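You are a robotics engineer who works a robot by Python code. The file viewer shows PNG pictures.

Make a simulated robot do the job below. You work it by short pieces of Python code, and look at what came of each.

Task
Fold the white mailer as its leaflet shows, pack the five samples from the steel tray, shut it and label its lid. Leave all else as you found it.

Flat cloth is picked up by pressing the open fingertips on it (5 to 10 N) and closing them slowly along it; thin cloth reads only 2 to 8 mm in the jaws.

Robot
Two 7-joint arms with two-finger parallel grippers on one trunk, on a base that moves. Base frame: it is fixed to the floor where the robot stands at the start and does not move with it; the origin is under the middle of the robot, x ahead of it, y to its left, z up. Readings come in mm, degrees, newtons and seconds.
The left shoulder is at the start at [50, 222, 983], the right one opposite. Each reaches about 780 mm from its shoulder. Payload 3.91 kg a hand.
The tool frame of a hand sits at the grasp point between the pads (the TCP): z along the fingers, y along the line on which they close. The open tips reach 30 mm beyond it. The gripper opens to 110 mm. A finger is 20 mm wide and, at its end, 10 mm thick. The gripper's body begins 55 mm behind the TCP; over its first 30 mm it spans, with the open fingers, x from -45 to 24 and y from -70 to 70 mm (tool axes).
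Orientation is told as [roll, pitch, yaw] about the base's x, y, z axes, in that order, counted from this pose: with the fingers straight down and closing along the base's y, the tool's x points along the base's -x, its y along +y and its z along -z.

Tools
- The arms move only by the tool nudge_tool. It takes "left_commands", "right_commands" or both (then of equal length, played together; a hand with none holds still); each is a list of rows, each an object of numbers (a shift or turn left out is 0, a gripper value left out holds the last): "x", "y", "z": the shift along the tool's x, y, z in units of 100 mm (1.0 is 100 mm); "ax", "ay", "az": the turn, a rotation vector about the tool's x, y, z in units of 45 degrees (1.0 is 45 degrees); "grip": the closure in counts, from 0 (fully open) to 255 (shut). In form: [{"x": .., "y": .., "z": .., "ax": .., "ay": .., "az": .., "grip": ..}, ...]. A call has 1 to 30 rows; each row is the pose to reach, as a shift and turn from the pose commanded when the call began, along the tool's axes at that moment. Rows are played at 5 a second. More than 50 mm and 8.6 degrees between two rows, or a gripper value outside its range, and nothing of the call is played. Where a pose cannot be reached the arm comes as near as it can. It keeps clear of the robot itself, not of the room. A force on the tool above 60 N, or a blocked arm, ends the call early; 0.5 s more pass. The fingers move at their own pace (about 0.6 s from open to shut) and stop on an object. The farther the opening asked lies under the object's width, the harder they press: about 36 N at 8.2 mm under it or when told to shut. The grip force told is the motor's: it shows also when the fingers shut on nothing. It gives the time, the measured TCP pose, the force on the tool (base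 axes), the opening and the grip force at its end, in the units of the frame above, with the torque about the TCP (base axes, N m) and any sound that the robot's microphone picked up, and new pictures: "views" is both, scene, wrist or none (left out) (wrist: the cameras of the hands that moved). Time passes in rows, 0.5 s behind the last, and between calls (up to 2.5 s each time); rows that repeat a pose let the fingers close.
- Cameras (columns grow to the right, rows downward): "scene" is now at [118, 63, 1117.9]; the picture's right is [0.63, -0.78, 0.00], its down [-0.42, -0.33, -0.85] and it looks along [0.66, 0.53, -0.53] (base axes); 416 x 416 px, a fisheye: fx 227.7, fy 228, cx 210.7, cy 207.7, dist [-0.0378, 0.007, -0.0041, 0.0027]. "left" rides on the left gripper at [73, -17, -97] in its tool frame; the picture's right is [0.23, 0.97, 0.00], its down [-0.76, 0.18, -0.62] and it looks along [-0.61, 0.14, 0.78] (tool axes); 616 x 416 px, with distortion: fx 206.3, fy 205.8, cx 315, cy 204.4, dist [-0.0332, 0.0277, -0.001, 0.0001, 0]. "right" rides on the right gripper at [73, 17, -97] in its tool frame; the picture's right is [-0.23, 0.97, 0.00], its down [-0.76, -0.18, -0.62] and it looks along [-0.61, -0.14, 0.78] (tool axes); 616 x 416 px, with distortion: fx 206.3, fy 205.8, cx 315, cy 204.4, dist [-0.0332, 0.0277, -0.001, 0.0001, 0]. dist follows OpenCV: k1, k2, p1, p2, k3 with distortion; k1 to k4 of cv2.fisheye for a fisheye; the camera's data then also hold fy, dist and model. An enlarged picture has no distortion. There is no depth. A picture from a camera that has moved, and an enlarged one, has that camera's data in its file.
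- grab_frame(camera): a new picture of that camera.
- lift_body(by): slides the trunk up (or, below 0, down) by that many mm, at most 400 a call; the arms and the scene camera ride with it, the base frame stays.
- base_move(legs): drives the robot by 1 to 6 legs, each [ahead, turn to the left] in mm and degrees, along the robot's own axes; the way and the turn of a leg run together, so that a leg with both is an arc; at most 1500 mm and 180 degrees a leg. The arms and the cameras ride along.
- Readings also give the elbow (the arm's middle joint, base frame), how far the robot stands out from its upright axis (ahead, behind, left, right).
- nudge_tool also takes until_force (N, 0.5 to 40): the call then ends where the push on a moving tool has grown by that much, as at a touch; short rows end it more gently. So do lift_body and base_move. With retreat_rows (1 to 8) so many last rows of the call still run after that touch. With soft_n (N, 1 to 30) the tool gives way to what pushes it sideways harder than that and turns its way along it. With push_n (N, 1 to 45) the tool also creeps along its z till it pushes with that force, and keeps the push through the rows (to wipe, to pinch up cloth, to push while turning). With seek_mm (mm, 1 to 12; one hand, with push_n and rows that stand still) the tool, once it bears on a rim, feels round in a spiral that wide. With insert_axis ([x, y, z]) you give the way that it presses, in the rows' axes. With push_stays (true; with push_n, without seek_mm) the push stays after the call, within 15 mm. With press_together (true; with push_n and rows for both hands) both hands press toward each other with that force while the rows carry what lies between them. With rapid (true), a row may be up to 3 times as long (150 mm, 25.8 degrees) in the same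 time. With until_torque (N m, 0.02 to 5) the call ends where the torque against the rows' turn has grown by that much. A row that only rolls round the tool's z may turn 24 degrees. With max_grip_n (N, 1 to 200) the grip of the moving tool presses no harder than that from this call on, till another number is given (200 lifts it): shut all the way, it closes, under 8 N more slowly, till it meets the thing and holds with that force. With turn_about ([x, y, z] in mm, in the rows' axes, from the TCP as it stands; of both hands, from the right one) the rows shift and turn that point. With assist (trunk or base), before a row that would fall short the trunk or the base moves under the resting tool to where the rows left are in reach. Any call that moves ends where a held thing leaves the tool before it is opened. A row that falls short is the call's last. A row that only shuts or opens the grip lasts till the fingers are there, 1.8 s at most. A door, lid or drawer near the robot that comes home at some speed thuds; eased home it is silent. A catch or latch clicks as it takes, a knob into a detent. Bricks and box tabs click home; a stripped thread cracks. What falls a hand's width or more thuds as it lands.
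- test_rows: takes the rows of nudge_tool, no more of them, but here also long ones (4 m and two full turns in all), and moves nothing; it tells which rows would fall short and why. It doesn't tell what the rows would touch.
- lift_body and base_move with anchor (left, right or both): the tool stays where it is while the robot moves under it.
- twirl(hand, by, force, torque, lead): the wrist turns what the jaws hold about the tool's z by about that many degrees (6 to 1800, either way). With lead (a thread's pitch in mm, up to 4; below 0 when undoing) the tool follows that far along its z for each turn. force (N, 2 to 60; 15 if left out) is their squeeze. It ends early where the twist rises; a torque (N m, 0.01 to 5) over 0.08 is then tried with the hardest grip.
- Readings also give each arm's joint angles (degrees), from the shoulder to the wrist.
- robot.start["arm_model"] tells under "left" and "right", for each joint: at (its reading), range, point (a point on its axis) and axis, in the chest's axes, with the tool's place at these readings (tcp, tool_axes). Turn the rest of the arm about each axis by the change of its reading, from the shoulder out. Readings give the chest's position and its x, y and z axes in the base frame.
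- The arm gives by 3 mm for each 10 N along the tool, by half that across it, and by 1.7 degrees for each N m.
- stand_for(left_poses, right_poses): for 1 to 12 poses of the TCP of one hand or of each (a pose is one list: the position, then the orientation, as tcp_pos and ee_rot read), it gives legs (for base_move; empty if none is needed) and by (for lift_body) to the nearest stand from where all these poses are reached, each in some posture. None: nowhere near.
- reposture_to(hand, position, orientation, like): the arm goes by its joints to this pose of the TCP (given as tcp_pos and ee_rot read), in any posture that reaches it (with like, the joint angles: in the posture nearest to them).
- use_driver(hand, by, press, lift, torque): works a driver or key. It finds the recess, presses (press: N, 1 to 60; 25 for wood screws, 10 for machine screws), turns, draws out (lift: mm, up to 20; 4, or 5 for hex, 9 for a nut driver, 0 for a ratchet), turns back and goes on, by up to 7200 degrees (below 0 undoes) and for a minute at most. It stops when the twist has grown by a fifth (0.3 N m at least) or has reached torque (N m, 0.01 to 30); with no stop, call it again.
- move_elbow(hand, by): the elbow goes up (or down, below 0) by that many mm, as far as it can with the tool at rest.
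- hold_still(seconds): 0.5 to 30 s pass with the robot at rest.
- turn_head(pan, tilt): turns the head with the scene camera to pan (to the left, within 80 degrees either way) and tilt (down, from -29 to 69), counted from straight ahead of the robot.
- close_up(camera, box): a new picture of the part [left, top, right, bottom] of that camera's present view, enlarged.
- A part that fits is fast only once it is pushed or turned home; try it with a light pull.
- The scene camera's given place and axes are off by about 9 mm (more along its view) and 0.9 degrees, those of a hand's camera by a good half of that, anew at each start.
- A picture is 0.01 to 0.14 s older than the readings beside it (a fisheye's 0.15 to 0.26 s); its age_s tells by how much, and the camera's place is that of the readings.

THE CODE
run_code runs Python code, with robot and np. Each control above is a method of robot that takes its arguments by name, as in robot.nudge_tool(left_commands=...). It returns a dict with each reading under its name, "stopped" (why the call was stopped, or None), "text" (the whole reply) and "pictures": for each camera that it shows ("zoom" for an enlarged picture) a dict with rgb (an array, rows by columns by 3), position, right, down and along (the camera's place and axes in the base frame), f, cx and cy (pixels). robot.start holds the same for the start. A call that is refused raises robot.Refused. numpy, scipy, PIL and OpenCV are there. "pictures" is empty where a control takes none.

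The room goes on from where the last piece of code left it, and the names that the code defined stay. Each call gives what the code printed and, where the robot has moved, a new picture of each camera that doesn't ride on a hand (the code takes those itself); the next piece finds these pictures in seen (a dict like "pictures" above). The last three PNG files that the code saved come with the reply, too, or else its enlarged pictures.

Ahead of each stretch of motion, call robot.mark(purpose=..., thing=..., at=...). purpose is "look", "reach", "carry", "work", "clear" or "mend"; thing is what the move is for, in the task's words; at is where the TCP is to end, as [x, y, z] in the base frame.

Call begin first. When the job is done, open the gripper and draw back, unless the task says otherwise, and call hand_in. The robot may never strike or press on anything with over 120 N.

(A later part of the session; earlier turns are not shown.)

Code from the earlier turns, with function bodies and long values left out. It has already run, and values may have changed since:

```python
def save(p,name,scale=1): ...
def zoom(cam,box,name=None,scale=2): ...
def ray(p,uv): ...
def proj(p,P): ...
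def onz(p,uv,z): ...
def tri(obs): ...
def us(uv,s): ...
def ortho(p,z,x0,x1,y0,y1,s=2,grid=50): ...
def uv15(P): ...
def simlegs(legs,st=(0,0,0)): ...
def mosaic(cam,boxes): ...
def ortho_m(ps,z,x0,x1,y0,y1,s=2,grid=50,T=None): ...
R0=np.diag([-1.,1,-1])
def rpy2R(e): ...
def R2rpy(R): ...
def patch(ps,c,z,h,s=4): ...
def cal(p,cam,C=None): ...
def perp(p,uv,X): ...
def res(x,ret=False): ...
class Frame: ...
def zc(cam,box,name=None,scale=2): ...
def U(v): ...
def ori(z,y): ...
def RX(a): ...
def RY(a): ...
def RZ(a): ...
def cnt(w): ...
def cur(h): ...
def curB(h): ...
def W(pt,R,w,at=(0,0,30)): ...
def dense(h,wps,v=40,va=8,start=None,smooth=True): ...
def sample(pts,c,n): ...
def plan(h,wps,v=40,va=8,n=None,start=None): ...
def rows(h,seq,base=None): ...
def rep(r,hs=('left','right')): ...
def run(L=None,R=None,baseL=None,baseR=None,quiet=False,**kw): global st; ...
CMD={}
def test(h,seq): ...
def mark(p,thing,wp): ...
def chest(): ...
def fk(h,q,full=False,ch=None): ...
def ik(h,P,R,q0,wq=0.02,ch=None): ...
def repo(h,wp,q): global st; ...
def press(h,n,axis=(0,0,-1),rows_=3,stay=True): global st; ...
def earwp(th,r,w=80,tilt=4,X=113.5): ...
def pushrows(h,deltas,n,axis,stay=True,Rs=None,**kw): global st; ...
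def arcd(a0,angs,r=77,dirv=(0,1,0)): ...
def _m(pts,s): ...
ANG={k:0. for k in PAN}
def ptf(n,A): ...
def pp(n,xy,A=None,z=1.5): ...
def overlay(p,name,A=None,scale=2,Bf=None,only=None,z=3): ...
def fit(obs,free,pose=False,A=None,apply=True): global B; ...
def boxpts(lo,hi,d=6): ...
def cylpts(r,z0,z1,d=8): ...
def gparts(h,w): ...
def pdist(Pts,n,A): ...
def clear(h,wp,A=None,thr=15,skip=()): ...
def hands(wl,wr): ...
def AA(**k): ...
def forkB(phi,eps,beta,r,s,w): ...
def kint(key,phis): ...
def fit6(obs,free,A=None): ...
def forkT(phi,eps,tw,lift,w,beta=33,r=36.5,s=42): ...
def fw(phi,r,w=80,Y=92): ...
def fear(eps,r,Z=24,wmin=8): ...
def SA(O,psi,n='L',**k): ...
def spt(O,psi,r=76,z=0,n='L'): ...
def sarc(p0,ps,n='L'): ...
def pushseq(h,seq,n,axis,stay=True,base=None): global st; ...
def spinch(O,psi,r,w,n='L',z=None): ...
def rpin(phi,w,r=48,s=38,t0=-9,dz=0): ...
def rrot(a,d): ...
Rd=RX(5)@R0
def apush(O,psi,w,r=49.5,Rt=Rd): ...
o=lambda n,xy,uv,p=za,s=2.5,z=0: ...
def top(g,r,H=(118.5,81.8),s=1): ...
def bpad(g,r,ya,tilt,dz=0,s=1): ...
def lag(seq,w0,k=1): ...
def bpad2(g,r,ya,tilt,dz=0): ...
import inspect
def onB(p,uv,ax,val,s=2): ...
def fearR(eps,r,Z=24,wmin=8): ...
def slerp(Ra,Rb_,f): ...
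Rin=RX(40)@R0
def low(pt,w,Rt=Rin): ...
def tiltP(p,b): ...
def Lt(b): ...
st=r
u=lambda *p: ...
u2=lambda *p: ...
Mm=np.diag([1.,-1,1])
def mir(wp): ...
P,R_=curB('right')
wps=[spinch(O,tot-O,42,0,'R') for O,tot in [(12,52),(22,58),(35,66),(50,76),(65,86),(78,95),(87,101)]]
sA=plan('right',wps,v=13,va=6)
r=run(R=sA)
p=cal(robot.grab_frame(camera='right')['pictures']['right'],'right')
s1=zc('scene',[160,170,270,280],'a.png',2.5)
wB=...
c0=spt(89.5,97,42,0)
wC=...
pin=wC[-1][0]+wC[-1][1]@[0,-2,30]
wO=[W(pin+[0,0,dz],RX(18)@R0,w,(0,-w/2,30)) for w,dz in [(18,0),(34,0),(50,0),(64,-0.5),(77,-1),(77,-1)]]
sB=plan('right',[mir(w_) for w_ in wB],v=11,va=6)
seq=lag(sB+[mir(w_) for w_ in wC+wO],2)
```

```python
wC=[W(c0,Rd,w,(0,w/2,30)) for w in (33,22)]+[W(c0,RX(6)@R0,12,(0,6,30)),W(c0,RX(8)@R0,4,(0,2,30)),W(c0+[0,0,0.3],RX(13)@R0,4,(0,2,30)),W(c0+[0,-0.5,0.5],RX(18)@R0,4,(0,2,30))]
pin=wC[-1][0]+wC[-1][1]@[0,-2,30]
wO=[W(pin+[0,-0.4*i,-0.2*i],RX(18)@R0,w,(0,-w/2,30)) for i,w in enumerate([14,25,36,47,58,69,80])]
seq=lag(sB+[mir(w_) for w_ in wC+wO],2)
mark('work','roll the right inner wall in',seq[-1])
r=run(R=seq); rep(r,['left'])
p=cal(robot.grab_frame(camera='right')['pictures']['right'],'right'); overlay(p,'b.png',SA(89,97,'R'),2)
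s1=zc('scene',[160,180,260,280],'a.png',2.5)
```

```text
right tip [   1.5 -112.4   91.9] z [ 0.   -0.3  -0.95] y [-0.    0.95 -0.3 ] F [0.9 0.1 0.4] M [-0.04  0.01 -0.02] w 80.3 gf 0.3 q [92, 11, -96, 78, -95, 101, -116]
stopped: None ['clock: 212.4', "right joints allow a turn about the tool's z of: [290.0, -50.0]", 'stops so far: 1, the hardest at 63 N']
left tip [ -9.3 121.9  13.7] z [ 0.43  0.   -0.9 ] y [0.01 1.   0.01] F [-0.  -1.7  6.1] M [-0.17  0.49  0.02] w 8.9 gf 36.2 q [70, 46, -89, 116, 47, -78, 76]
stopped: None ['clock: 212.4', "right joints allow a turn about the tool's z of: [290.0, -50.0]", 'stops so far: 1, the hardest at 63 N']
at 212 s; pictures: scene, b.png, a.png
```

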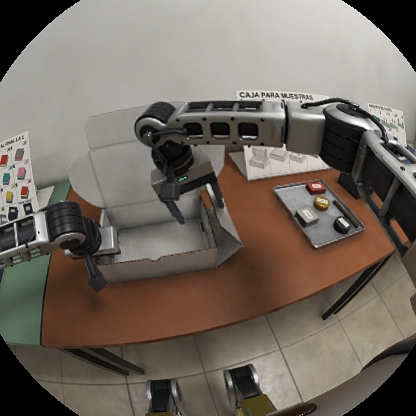

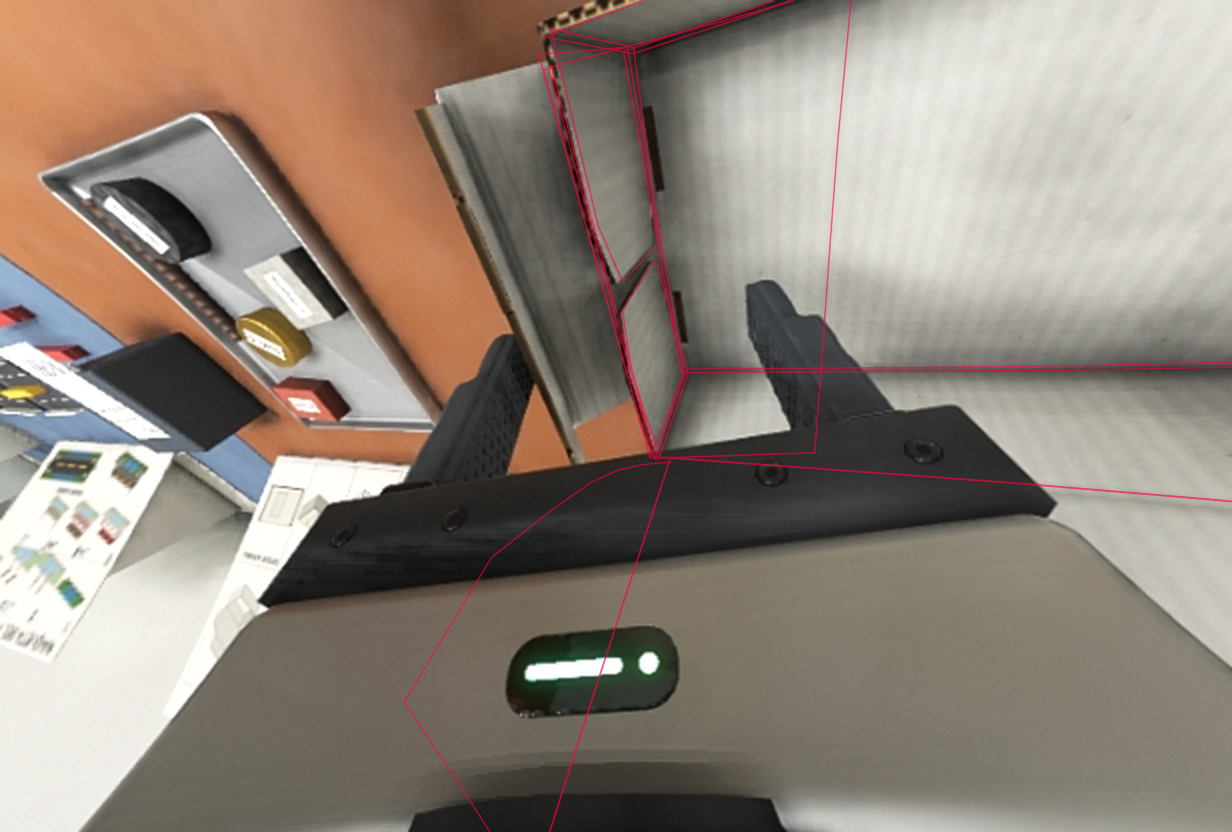

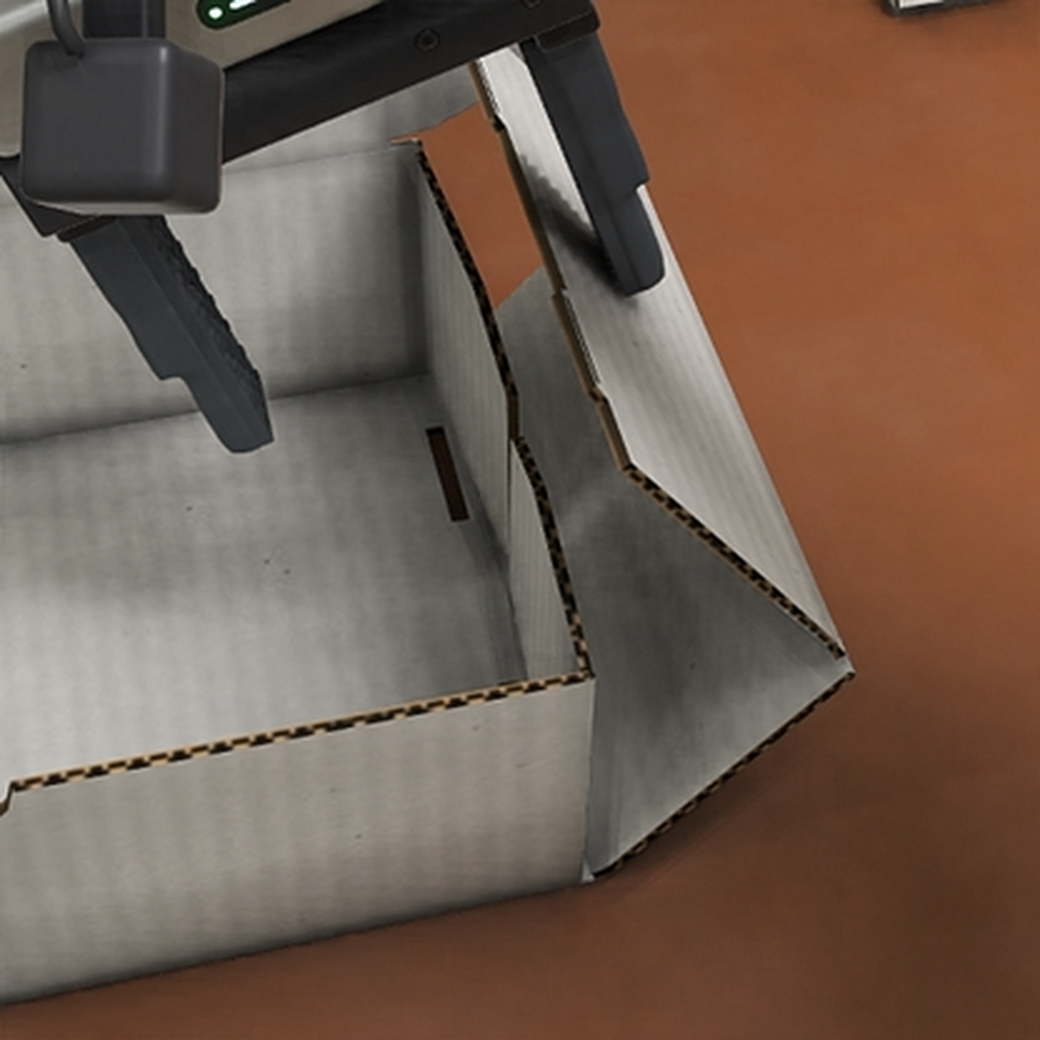

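```python
ANG.update(outR=45,brR=40,inR=40)
fit([(p,'outR',(-82.5,-204),3,u2(436,89)),(s1,'outR',(-82.5,-204),1.5,u(853,672)),(p,'inR',(-76,-287),0,u2(416,111)),(s1,'inR',(-76,-287),1.5,u(626,468)),(s1,'inR',(-79,-211),1.5,u(842,657)),
 (s1,'front',(-159,-123),1.5,u(590,677)),(s1,'front',(-82.5,-123),0,u(585,880)),(p,'front',(-159,-123),1.5,u2(543,27)),(s1,'back',(159,-123),1.5,u(416,141))],['outR','brR','inR','front','back'],pose=True)
print('hinge',pp('inR',(0,-211)).round(1),'tip',pp('inR',(0,-290)).round(1),'corner',pp('outR',(0,-204),z=0).round(1))
P,R_=curB('right'); print((P+R_@[0,-40,30]).round(1),(P+R_@[0,40,30]).round(1))
def otip(y,z,tau,w): return mir(W([0,y,z],RX(tau)@R0,w,(0,w/2,30)))
def owall(O,tau=-30,s=63):
    c,s_=np.cos(np.radians(O)),np.sin(np.radians(O)); n=1.5*np.array([s_,-c]); h=np.array([126.5,1.5])
    if O<90+tau: t=h+79*np.array([c,s_])+n-(79-s)*np.array([np.sin(np.radians(-tau)),np.cos(np.radians(tau))])
    else: t=h+s*np.array([c,s_])+n
    return t
for O in (45,55,65,75,85,90):
    wp=otip(*owall(O),-30,110); A_=dict(ANG,outR=O); print(O,owall(O).round(1),clear('right',wp,A_,thr=14))
```

```text
{'outR': 45.5, 'brR': 72.7, 'inR': 7.8, 'front': 86.5, 'back': 86.8} pose [627.27 539.72] 14.25 res [1.  0.8 1.6 1.6 2.3 0.5 0.9 0.8 0.5]
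hinge [   0.  -177.5   63. ] tip [   0.  -131.   126.9] corner [   0.  -181.9   55.7]
[   2.8 -149.7  104.1] [  2.6 -73.5  79.8]
45 [175.4  42.4] ['f-/outR 1', 'f-/brR 1', 'f-/inR 7']
55 [165.   51.5] ['f-/outR 0', 'f-/brR 1', 'f-/inR 8']
65 [154.5  58. ] ['f-/outR 0', 'f-/brR 2', 'f-/inR 10']
75 [144.3  62. ] ['f-/eBR 13', 'f-/outR 0', 'f-/brR 5', 'f-/inR 12']
85 [133.5  64.1] ['f-/eFR 7', 'f-/eBR 2', 'f-/outR 0', 'f-/brR 7']
90 [128.   64.5] ['f-/eFR 2', 'f-/eBR 0', 'f-/outR 0', 'f-/brR 8']
at 212 s; pictures: none, as the robot has not moved
```

```python
w1=[otip(160,105,15,90),otip(176,98,5,100),otip(195,76,-13,108),otip(194,54,-26,108),otip(180,42,-30,108)]
s_1=lag(plan('right',w1,v=28,va=7.5),80)
w2=[otip(*owall(O),-30,108) for O in (47,55,65,75,85)]+[otip(128.5,64,-30,108)]
s_2=plan('right',w2,v=11,start=s_1[-1])
s_3=[otip(128.5,64,-30,w) for w in (98,88,79,71,71)]
seq=s_1+s_2+lag(s_3,108)
for i,wp in enumerate(s_1):
    c_=clear('right',wp,ANG,thr=6)
    if c_: print(i,c_)
print(len(seq)); test('right',seq)
mark('mend','raise the right side wall of the mailer again',seq[-1])
r=run(R=seq); rep(r,['left'])
p=cal(robot.grab_frame(camera='right')['pictures']['right'],'right'); overlay(p,'b.png',AA(outR=90),2)
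s1=zc('scene',[160,180,260,280],'a.png',2.5)
```

```text
6 ['f-/outR 5']
7 ['f-/outR 5']
20
right every row is in reach
right tip [  -0.9 -102.1   81.1] z [ 0.    0.47 -0.88] y [-0.    0.88  0.47] F [ 0.3 -8.6  2.3] M [-0.88 -0.02  0.06] w 85.6 gf 32.3 q [76, 37, -79, 91, -83, 71, -132]
stopped: None ['clock: 216.6', "right joints allow a turn about the tool's z of: [310.0, -40.0]", 'stops so far: 1, the hardest at 63 N']
left tip [ -6.5 126.   13.9] z [ 0.43  0.01 -0.9 ] y [0.   1.   0.01] F [-0.4  4.   7.4] M [-0.22  0.48  0.08] w 8.9 gf 35.8 q [70, 46, -89, 116, 47, -78, 76]
stopped: None ['clock: 216.6', "right joints allow a turn about the tool's z of: [310.0, -40.0]", 'stops so far: 1, the hardest at 63 N']
at 217 s; pictures: scene, b.png, a.png
```

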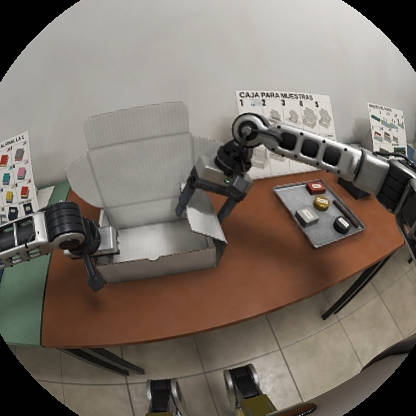

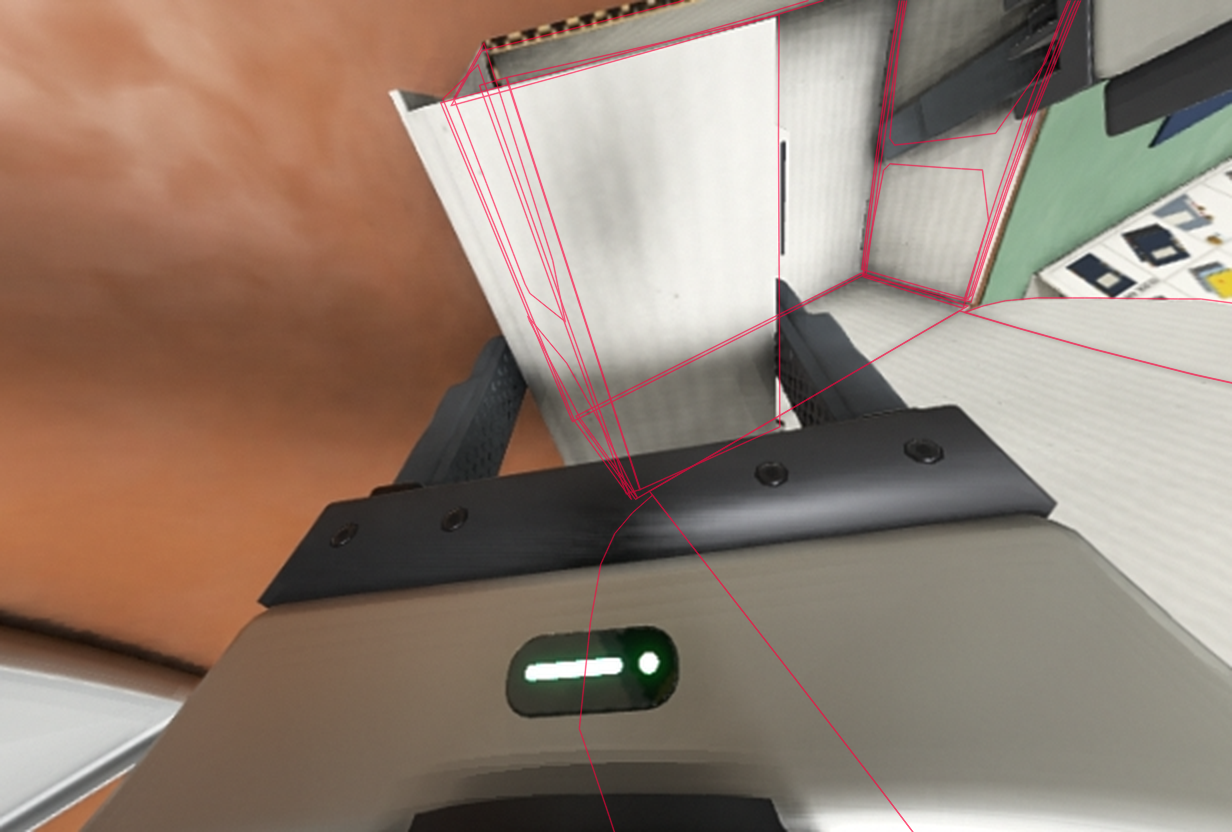

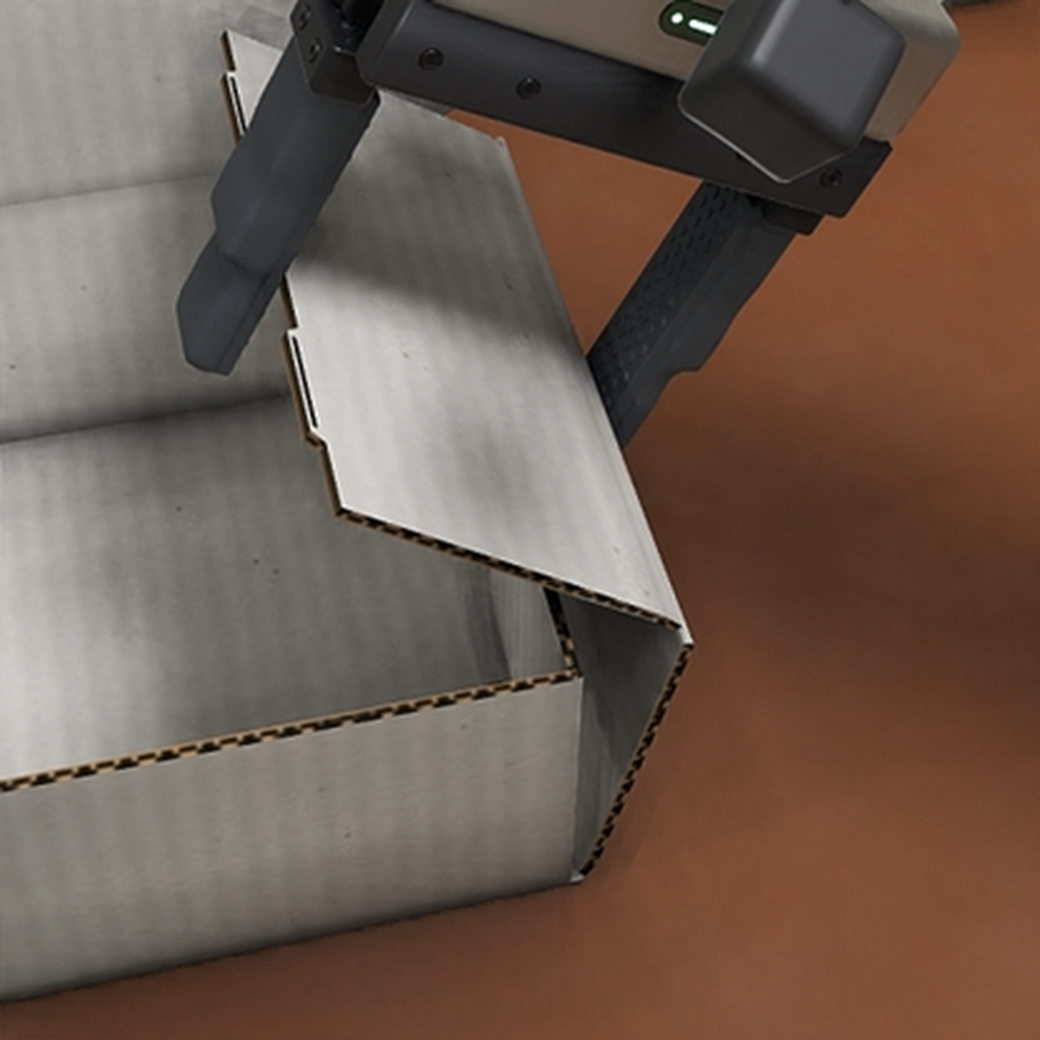

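```python
base=CMD['right']
def otipw(y,z,tau,w,wcmd): wp=otip(y,z,tau,w); return (wp[0],wp[1],wcmd)
seq=[otipw(132,63,-30,76,90),otipw(134,63,-30,88,100),otipw(133,63,-31,100,108),otip(131,63,-32,108),otip(129,63,-33,108),otip(129,63,-33,108)]
r=run(R=seq,baseR=base); rep(r,['left'])
p=cal(robot.grab_frame(camera='right')['pictures']['right'],'right'); overlay(p,'b.png',AA(outR=90),2)
s1=zc('scene',[160,180,260,280],'a.png',2.5)
```

```text
right tip [ -0.3 -82.7  92.2] z [-0.    0.54 -0.84] y [0.   0.84 0.54] F [ 0.4 -1.7  0. ] M [-0.07  0.02 -0.01] w 108.0 gf 1.2 q [78, 37, -79, 91, -78, 68, -132]
stopped: None ['clock: 217.9', "right joints allow a turn about the tool's z of: [340.0, -40.0]", 'stops so far: 1, the hardest at 63 N']
left tip [ -6.4 125.6  13.9] z [ 0.43  0.01 -0.9 ] y [0.01 1.   0.01] F [-1.2  3.3  7.6] M [-0.21  0.34 -0.1 ] w 8.9 gf 35.6 q [71, 46, -88, 116, 48, -79, 76]
stopped: None ['clock: 217.9', "right joints allow a turn about the tool's z of: [340.0, -40.0]", 'stops so far: 1, the hardest at 63 N']
at 218 s; pictures: scene, b.png, a.png
```

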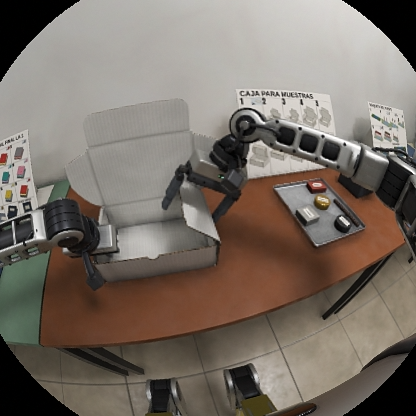

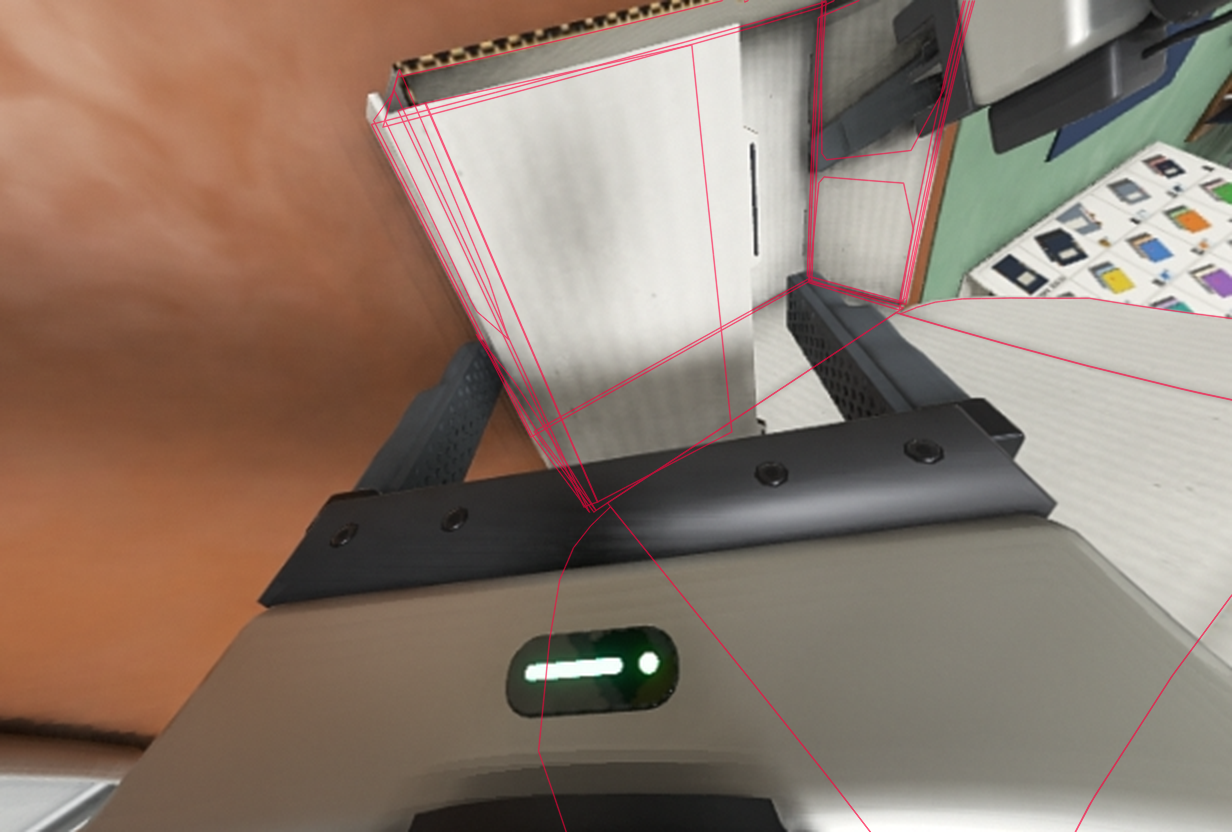

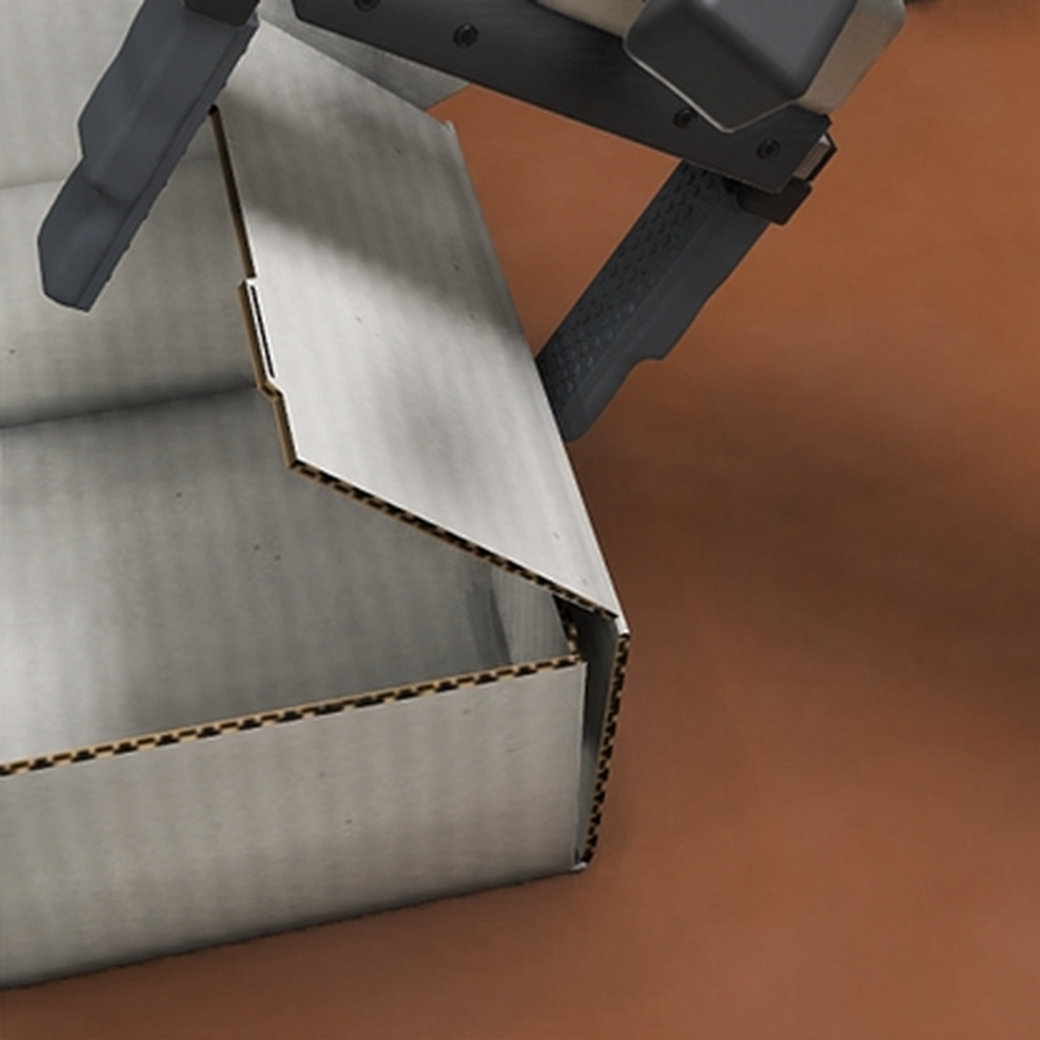

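```python
ANG.update(outR=85,brR=60,inR=8)
fit([(p,'outR',(-82.5,-204),0,u2(368,96)),(s1,'outR',(-82.5,-204),1.5,u(625,637)),(p,'inR',(-76,-287),0,u2(739,24)),(s1,'inR',(-76,-287),0,u(295,459)),(s1,'inR',(-79,-211),1.5,u(613,617)),
 (s1,'front',(-159,-123),1.5,u(580,658)),(s1,'front',(-82.5,-123),0,u(575,869)),(p,'front',(-159,-123),1.5,u2(397,69)),(p,'floor',(80,118),3,u2(810,277)),(s1,'outR',(82.5,-204),0,u(453,123))],['outR','brR','inR','front'],pose=True)
print('hinge',pp('inR',(0,-211)).round(1),'edge',pp('inR',(0,-287),z=0).round(1),'corner',pp('outR',(0,-204),z=0).round(1))
P,R_=curB('right'); print((P+R_@[0,-54,30]).round(1),(P+R_@[0,54,30]).round(1), (P+R_[:,2]*30).round(1))
print('edge in tool',(R_.T@(pp('inR',(0,-287),z=0)-P)).round(1)); rep(st,['left'])
```

```text
{'outR': 85.6, 'brR': 34.2, 'inR': 18.4, 'front': 86.8} pose [625.68 542.17] 14.77 res [0.9 0.1 1.7 1.5 2.7 0.5 0.6 1.2 2.1 1.6]
hinge [   0.  -128.9   84.8] edge [  0.  -73.2 136.5] corner [   0.  -133.9   78.7]
[  -0.7 -130.7   62.8] [  0.3 -40.1 121.7] [ -0.2 -85.4  92.2]
edge in tool [ 0.1 34.4 -0.5]
left tip [ -4.4 122.9  13.9] z [ 0.43  0.   -0.9 ] y [0.02 1.   0.01] F [-1.2  3.3  7.6] M [-0.21  0.34 -0.1 ] w 8.9 gf 35.6 q [71, 46, -88, 116, 48, -79, 76]
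stopped: None ['clock: 217.9', "right joints allow a turn about the tool's z of: [340.0, -40.0]", 'stops so far: 1, the hardest at 63 N']
at 218 s; pictures: none, as the robot has not moved
```

```python
s_1=[otip(y,z,t,108) for y,z,t in [(130,65,-38),(129.3,67,-44),(128.7,69,-50),(128.5,69,-52),(128.5,69,-52)]]
s_3=lag([otip(128.5,69,-52,w) for w in (100,92,84,76,69,64)],108)
test('right',s_1+s_3)
mark('work','roll the right inner wall in',s_3[-1])
r=run(R=s_1+s_3); rep(r,['left'])
p=cal(robot.grab_frame(camera='right')['pictures']['right'],'right'); overlay(p,'b.png',AA(outR=90),2)
s1=zc('scene',[160,180,260,280],'a.png',2.5)
```

```text
right every row is in reach
right tip [  -0.7 -109.3   90.6] z [ 0.    0.79 -0.62] y [0.   0.62 0.79] F [-0.2 -1.1 -0.1] M [-0.09  0.   -0.02] w 64.0 gf 0.0 q [65, 45, -69, 89, -64, 62, -152]
stopped: None ['clock: 220.8', "right joints allow a turn about the tool's z of: [360.0, -20.0]", 'stops so far: 1, the hardest at 63 N']
left tip [ -4.8 121.4  13. ] z [ 0.43  0.   -0.9 ] y [0.02 1.   0.01] F [0.4 2.7 7.2] M [-0.17  0.46 -0.02] w 8.9 gf 36.3 q [71, 46, -88, 116, 48, -79, 76]
stopped: None ['clock: 220.8', "right joints allow a turn about the tool's z of: [360.0, -20.0]", 'stops so far: 1, the hardest at 63 N']
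at 221 s; pictures: scene, b.png, a.png
```

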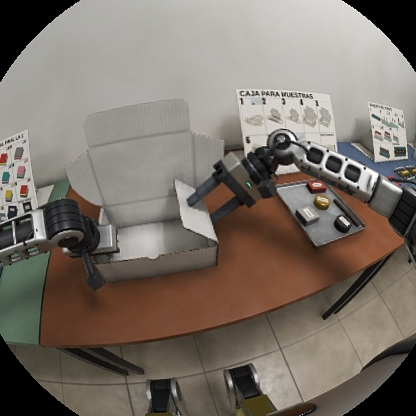

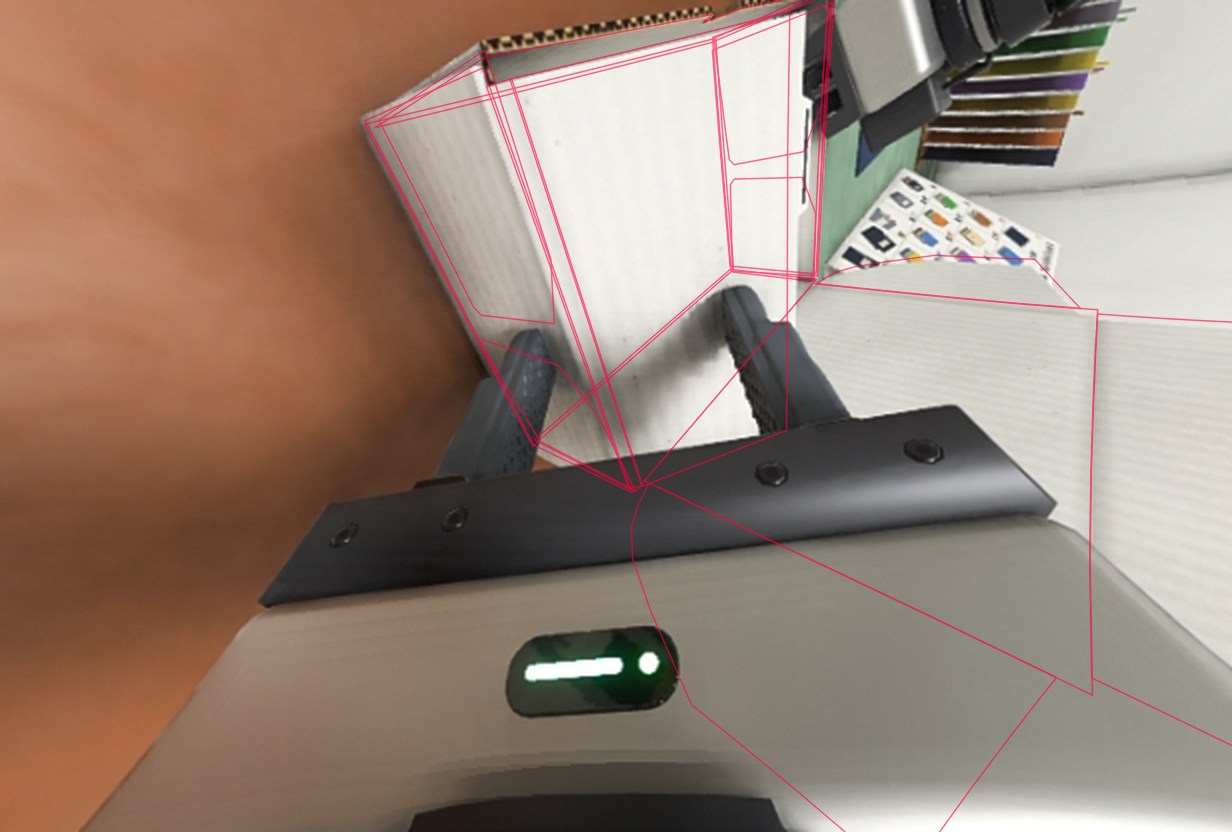

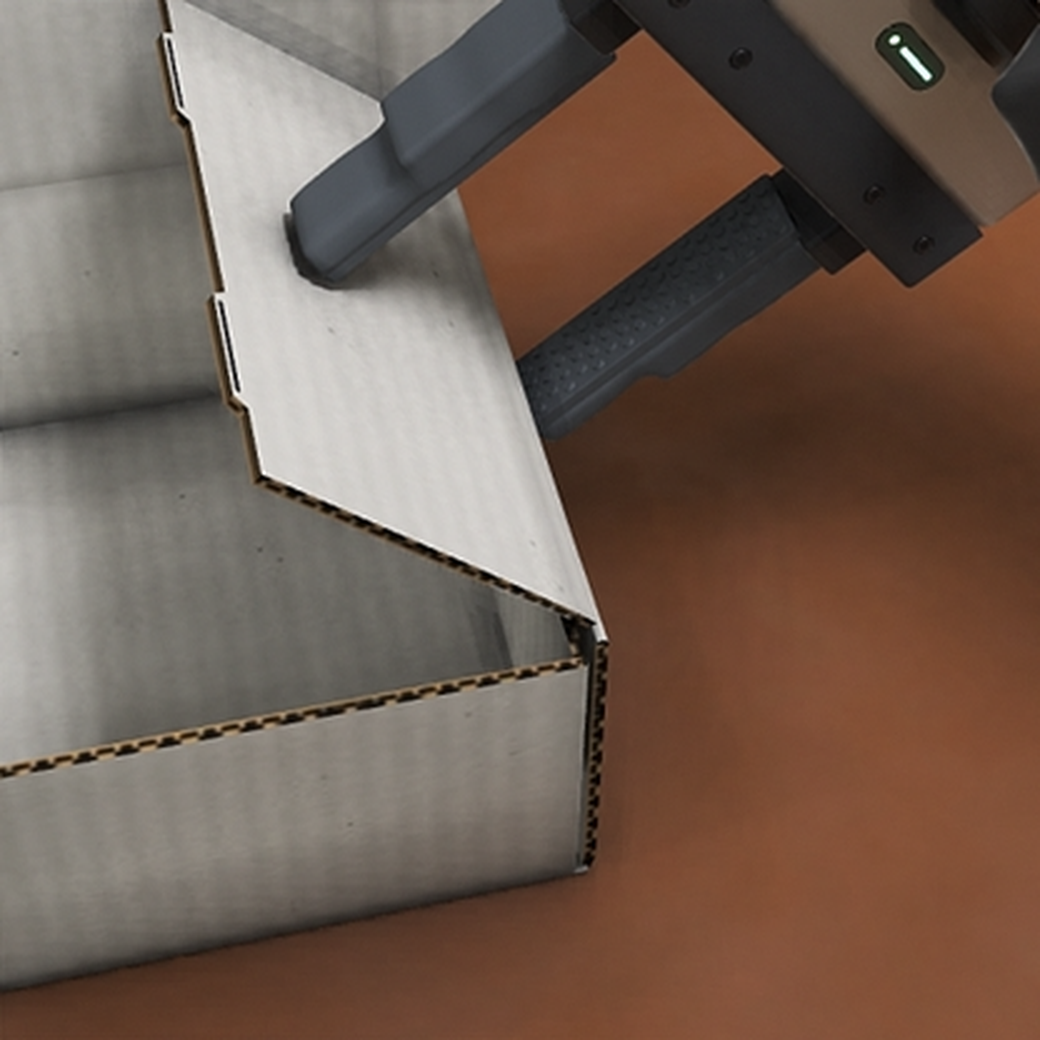

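```python
def two(psi,r_,zo,yo=128.8):
    br=min(0.65*psi,84); A_=AA(outL=90,brL=br,inL=psi-br)
    pi_=pp('inL',(0,211+r_),A_,z=0); d=np.array([yo-pi_[1],zo-pi_[2]]); w=np.linalg.norm(d); tau=np.degrees(np.arctan2(d[1],d[0]))
    return otip(yo,zo,tau,w),pi_,tau,w
wps=[]
for a_ in [(56,50,68.5),(72,50,67),(90,50,62),(110,51,53),(128,54,43),(142,59,33,129),(153,65,23,129.7),(162,72,12.5,131.8)]:
    wp,pi_,tau,w=two(*a_); wps.append(wp); print(a_,pi_.round(1),round(tau,1),round(w,1))
seq=lag(plan('right',wps,v=12,va=5),64)
print(len(seq)); test('right',seq); print(min(hands((*curB('left'),9),w_) for w_ in seq[::3]))
mark('work','roll the right inner wall in',seq[-1])
r=run(R=seq); rep(r,['left'])
p=cal(robot.grab_frame(camera='right')['pictures']['right'],'right'); overlay(p,'b.png',AA(outR=90,brR=84,inR=78),2)
s1=zc('scene',[160,200,240,280],'a.png',2.5)
```

```text
(56, 50, 68.5) [  0.   81.7 113.8] -43.9 65.4
(72, 50, 67) [  0.   74.3 100.7] -31.7 64.1
(90, 50, 62) [ 0.  70.5 84.2] -20.8 62.3
(110, 51, 53) [ 0.  71.4 65.2] -12.0 58.7
(128, 54, 43) [ 0.  76.1 47.8] -5.2 52.9
(142, 59, 33, 129) [ 0.  82.  34.2] -1.4 47.0
(153, 65, 23, 129.7) [ 0.  88.7 22.5] 0.7 41.0
(162, 72, 12.5, 131.8) [ 0.  95.9 11.7] 1.2 35.9
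14
right every row is in reach
92.15858342675709
right tip [   0.2 -111.9   12.3] z [-0.   -0.02 -1.  ] y [ 0.    1.   -0.02] F [1.5 0.6 0. ] M [ 0.03 -0.02 -0.04] w 36.4 gf 0.4 q [83, 22, -95, 83, -96, 82, -120]
stopped: None ['clock: 224.3', "right joints allow a turn about the tool's z of: [290.0, -50.0]", 'stops so far: 1, the hardest at 63 N']
left tip [ -4.7 121.1  13. ] z [ 0.43  0.   -0.9 ] y [0.02 1.   0.01] F [0.8 1.9 7.2] M [-0.15  0.45 -0.06] w 8.9 gf 35.7 q [71, 46, -88, 116, 48, -79, 76]
stopped: None ['clock: 224.3', "right joints allow a turn about the tool's z of: [290.0, -50.0]", 'stops so far: 1, the hardest at 63 N']
at 224 s; pictures: scene, b.png, a.png
```

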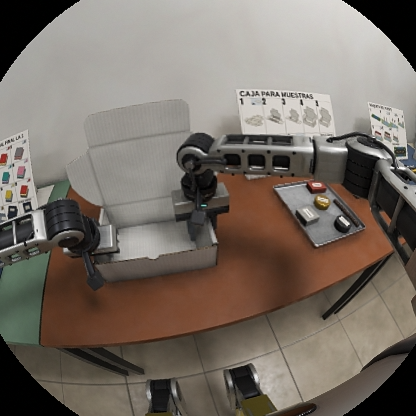

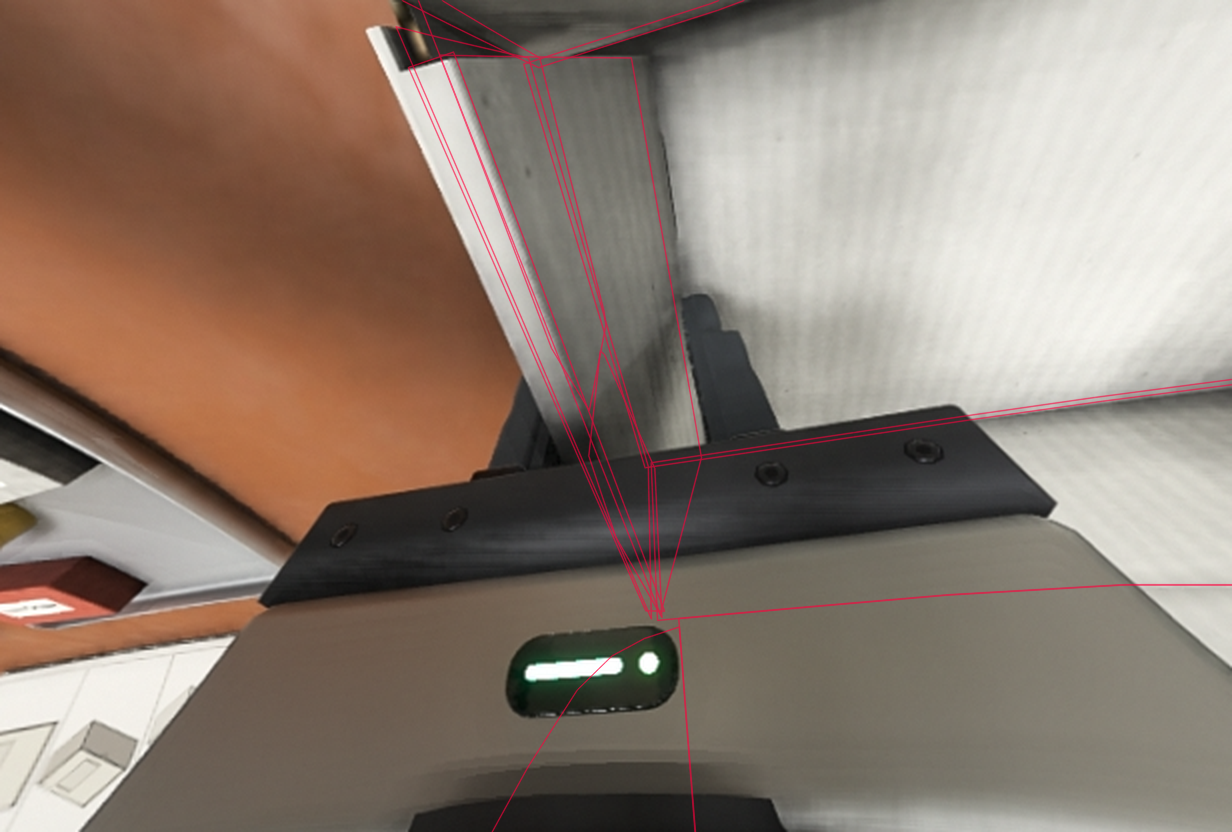

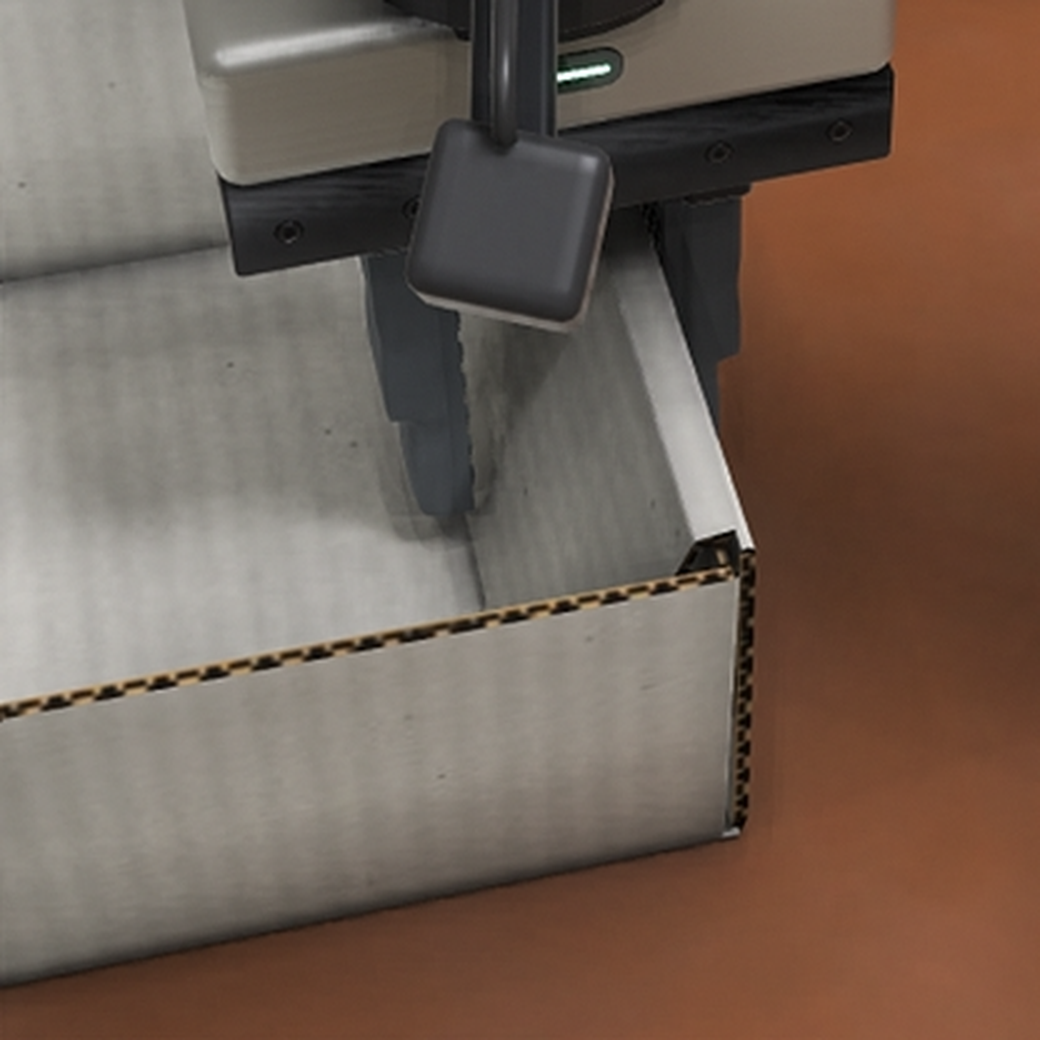

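```python
seq=[otip(131,10.5,1.8,30),otip(130,10,1.3,24),otip(129,10,0.6,18),otip(128.5,10,0,13)]
e=mir(W([0,123.3,10.3],RX(-0.5)@R0,0)); seq=lag(seq+[(e[0],e[1],8),e,e],36)
mark('work','press the right inner wall out against the ears',e)
r=run(R=seq,baseR=CMD['right'],max_grip_n=200); rep(r,['left'])
p=zc('right',[170,0,400,160],'b.png',2)
s1=zc('scene',[180,215,230,275],'a.png',2.5)
```

```text
right tip [   0.2 -125.1   14.8] z [ 0.  0. -1.] y [0. 1. 0.] F [ 1.2 -0.5  5.2] M [-0.12  0.05 -0.16] w 8.9 gf 35.7 q [83, 24, -95, 85, -96, 82, -121]
stopped: None ['clock: 226.1', "right joints allow a turn about the tool's z of: [310.0, -50.0]", 'stops so far: 1, the hardest at 63 N']
left tip [ -5. 121.  13.] z [ 0.43  0.   -0.9 ] y [0.01 1.   0.01] F [0.1 0.4 6.4] M [-0.13  0.47  0.03] w 8.9 gf 35.4 q [71, 46, -88, 116, 48, -79, 76]
stopped: None ['clock: 226.1', "right joints allow a turn about the tool's z of: [310.0, -50.0]", 'stops so far: 1, the hardest at 63 N']
at 226 s; pictures: scene, b.png, a.png
```

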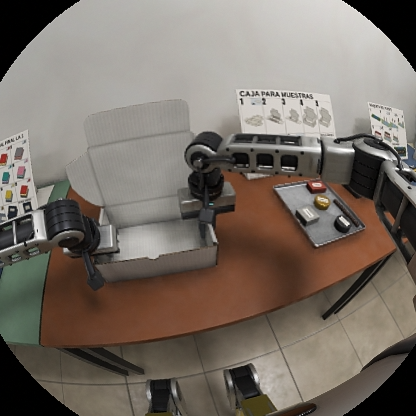

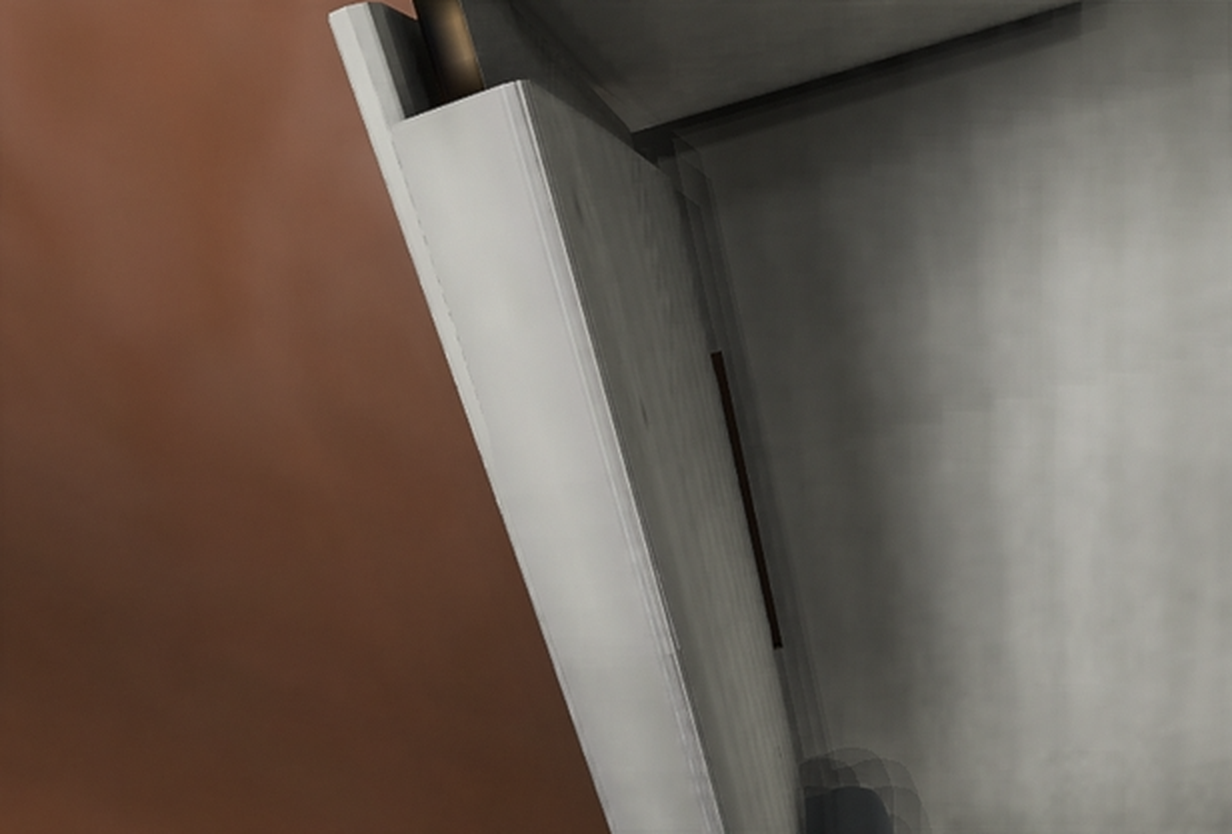

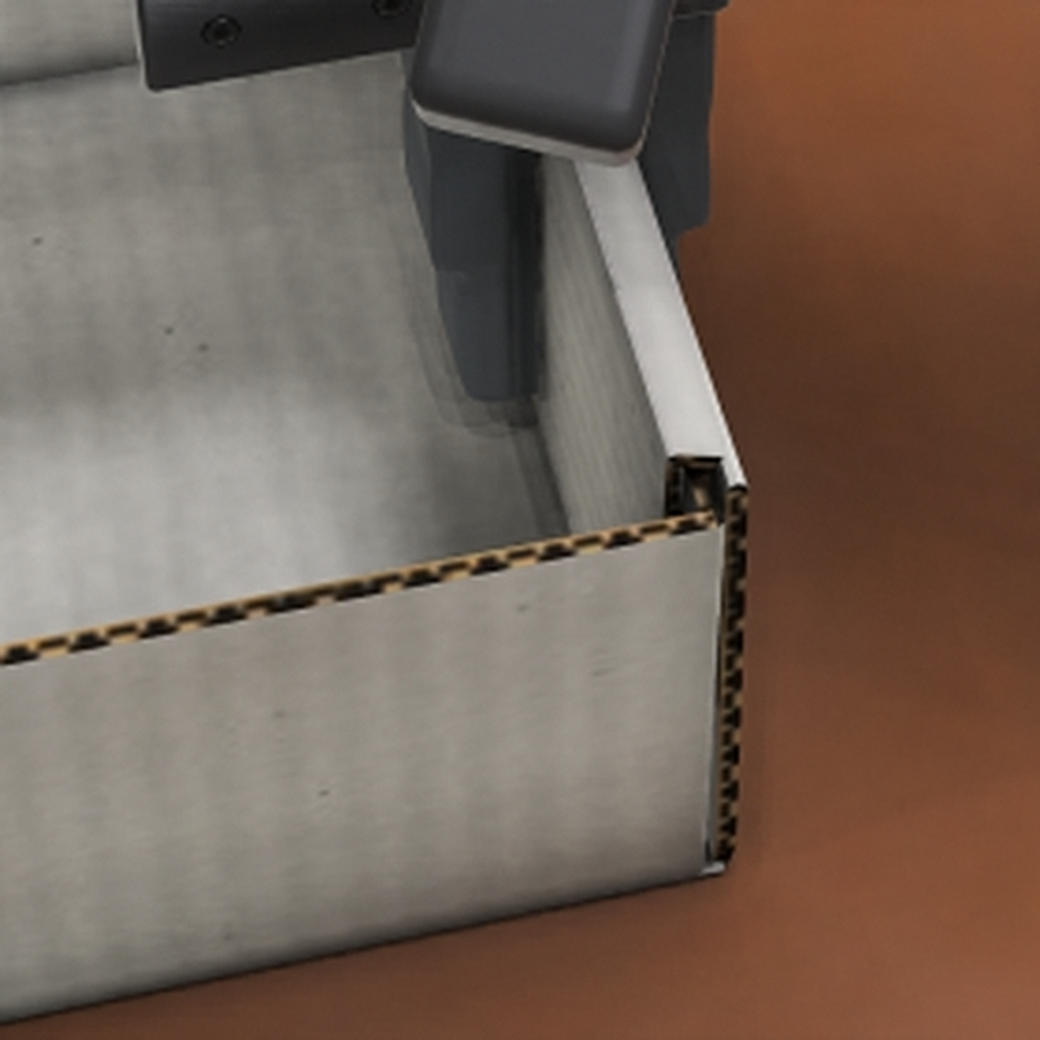

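```python
Rz_=Mm@RX(0.7)@R0@Mm
seq=[W([x,-123.5,z],RY(-t)@Rz_,12.5) for x,z,t in [(0,12,0),(-0.5,14,6),(-1.5,16.5,13),(-2.5,19,20),(-3,20.5,26),(-3,19.5,26)]]
e=seq[-1]; seq+=[(e[0],e[1],0)]*2
mark('work','right inner wall of the mailer, press its top down',(e[0]+[0,0,-6],e[1]))
r=run(R=seq,baseR=CMD['right'],max_grip_n=10)
P,R_=curB('right')
r=robot.nudge_tool(right_commands=[dict(grip=255)]*11,push_n=45,insert_axis=[float(v) for v in R_.T@np.array([0,0,-1.])],max_grip_n=3); st=r; rep(r)
c=zc('right',[240,190,330,270],'c.png',1.5)
```

```text
right tip [  -3.  -124.5   22.7] z [ 0.44 -0.01 -0.9 ] y [ 0.01  1.   -0.01] F [ 2.2 -2.9  2.2] M [ 0.02  0.04 -0.03] w 9.3 gf 5.9 q [84, 31, -101, 110, -127, 75, -96]
stopped: None ['clock: 228.2', "right joints allow a turn about the tool's z of: [310.0, -100.0]", 'stops so far: 1, the hardest at 63 N']
left tip [ -5.7 122.   13.2] z [ 0.43  0.   -0.9 ] y [0.02 1.   0.01] F [2.4 1.  5.4] M [-0.14  0.54  0.13] w 8.9 gf 36.3 q [71, 46, -88, 116, 48, -79, 76]
right tip [  -4.2 -122.9   11. ] z [ 0.43 -0.01 -0.9 ] y [ 0.01  1.   -0.  ] F [-2.8 -8.8 44.9] M [-0.07  1.49 -0.06] w 9.9 gf 3.8 q [82, 31, -102, 108, -127, 73, -96]
stopped: None ['clock: 230.6', "right joints allow a turn about the tool's z of: [300.0, -100.0]", 'heard: click, click', 'stops so far: 1, the hardest at 63 N']
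at 231 s; pictures: scene, c.png
```

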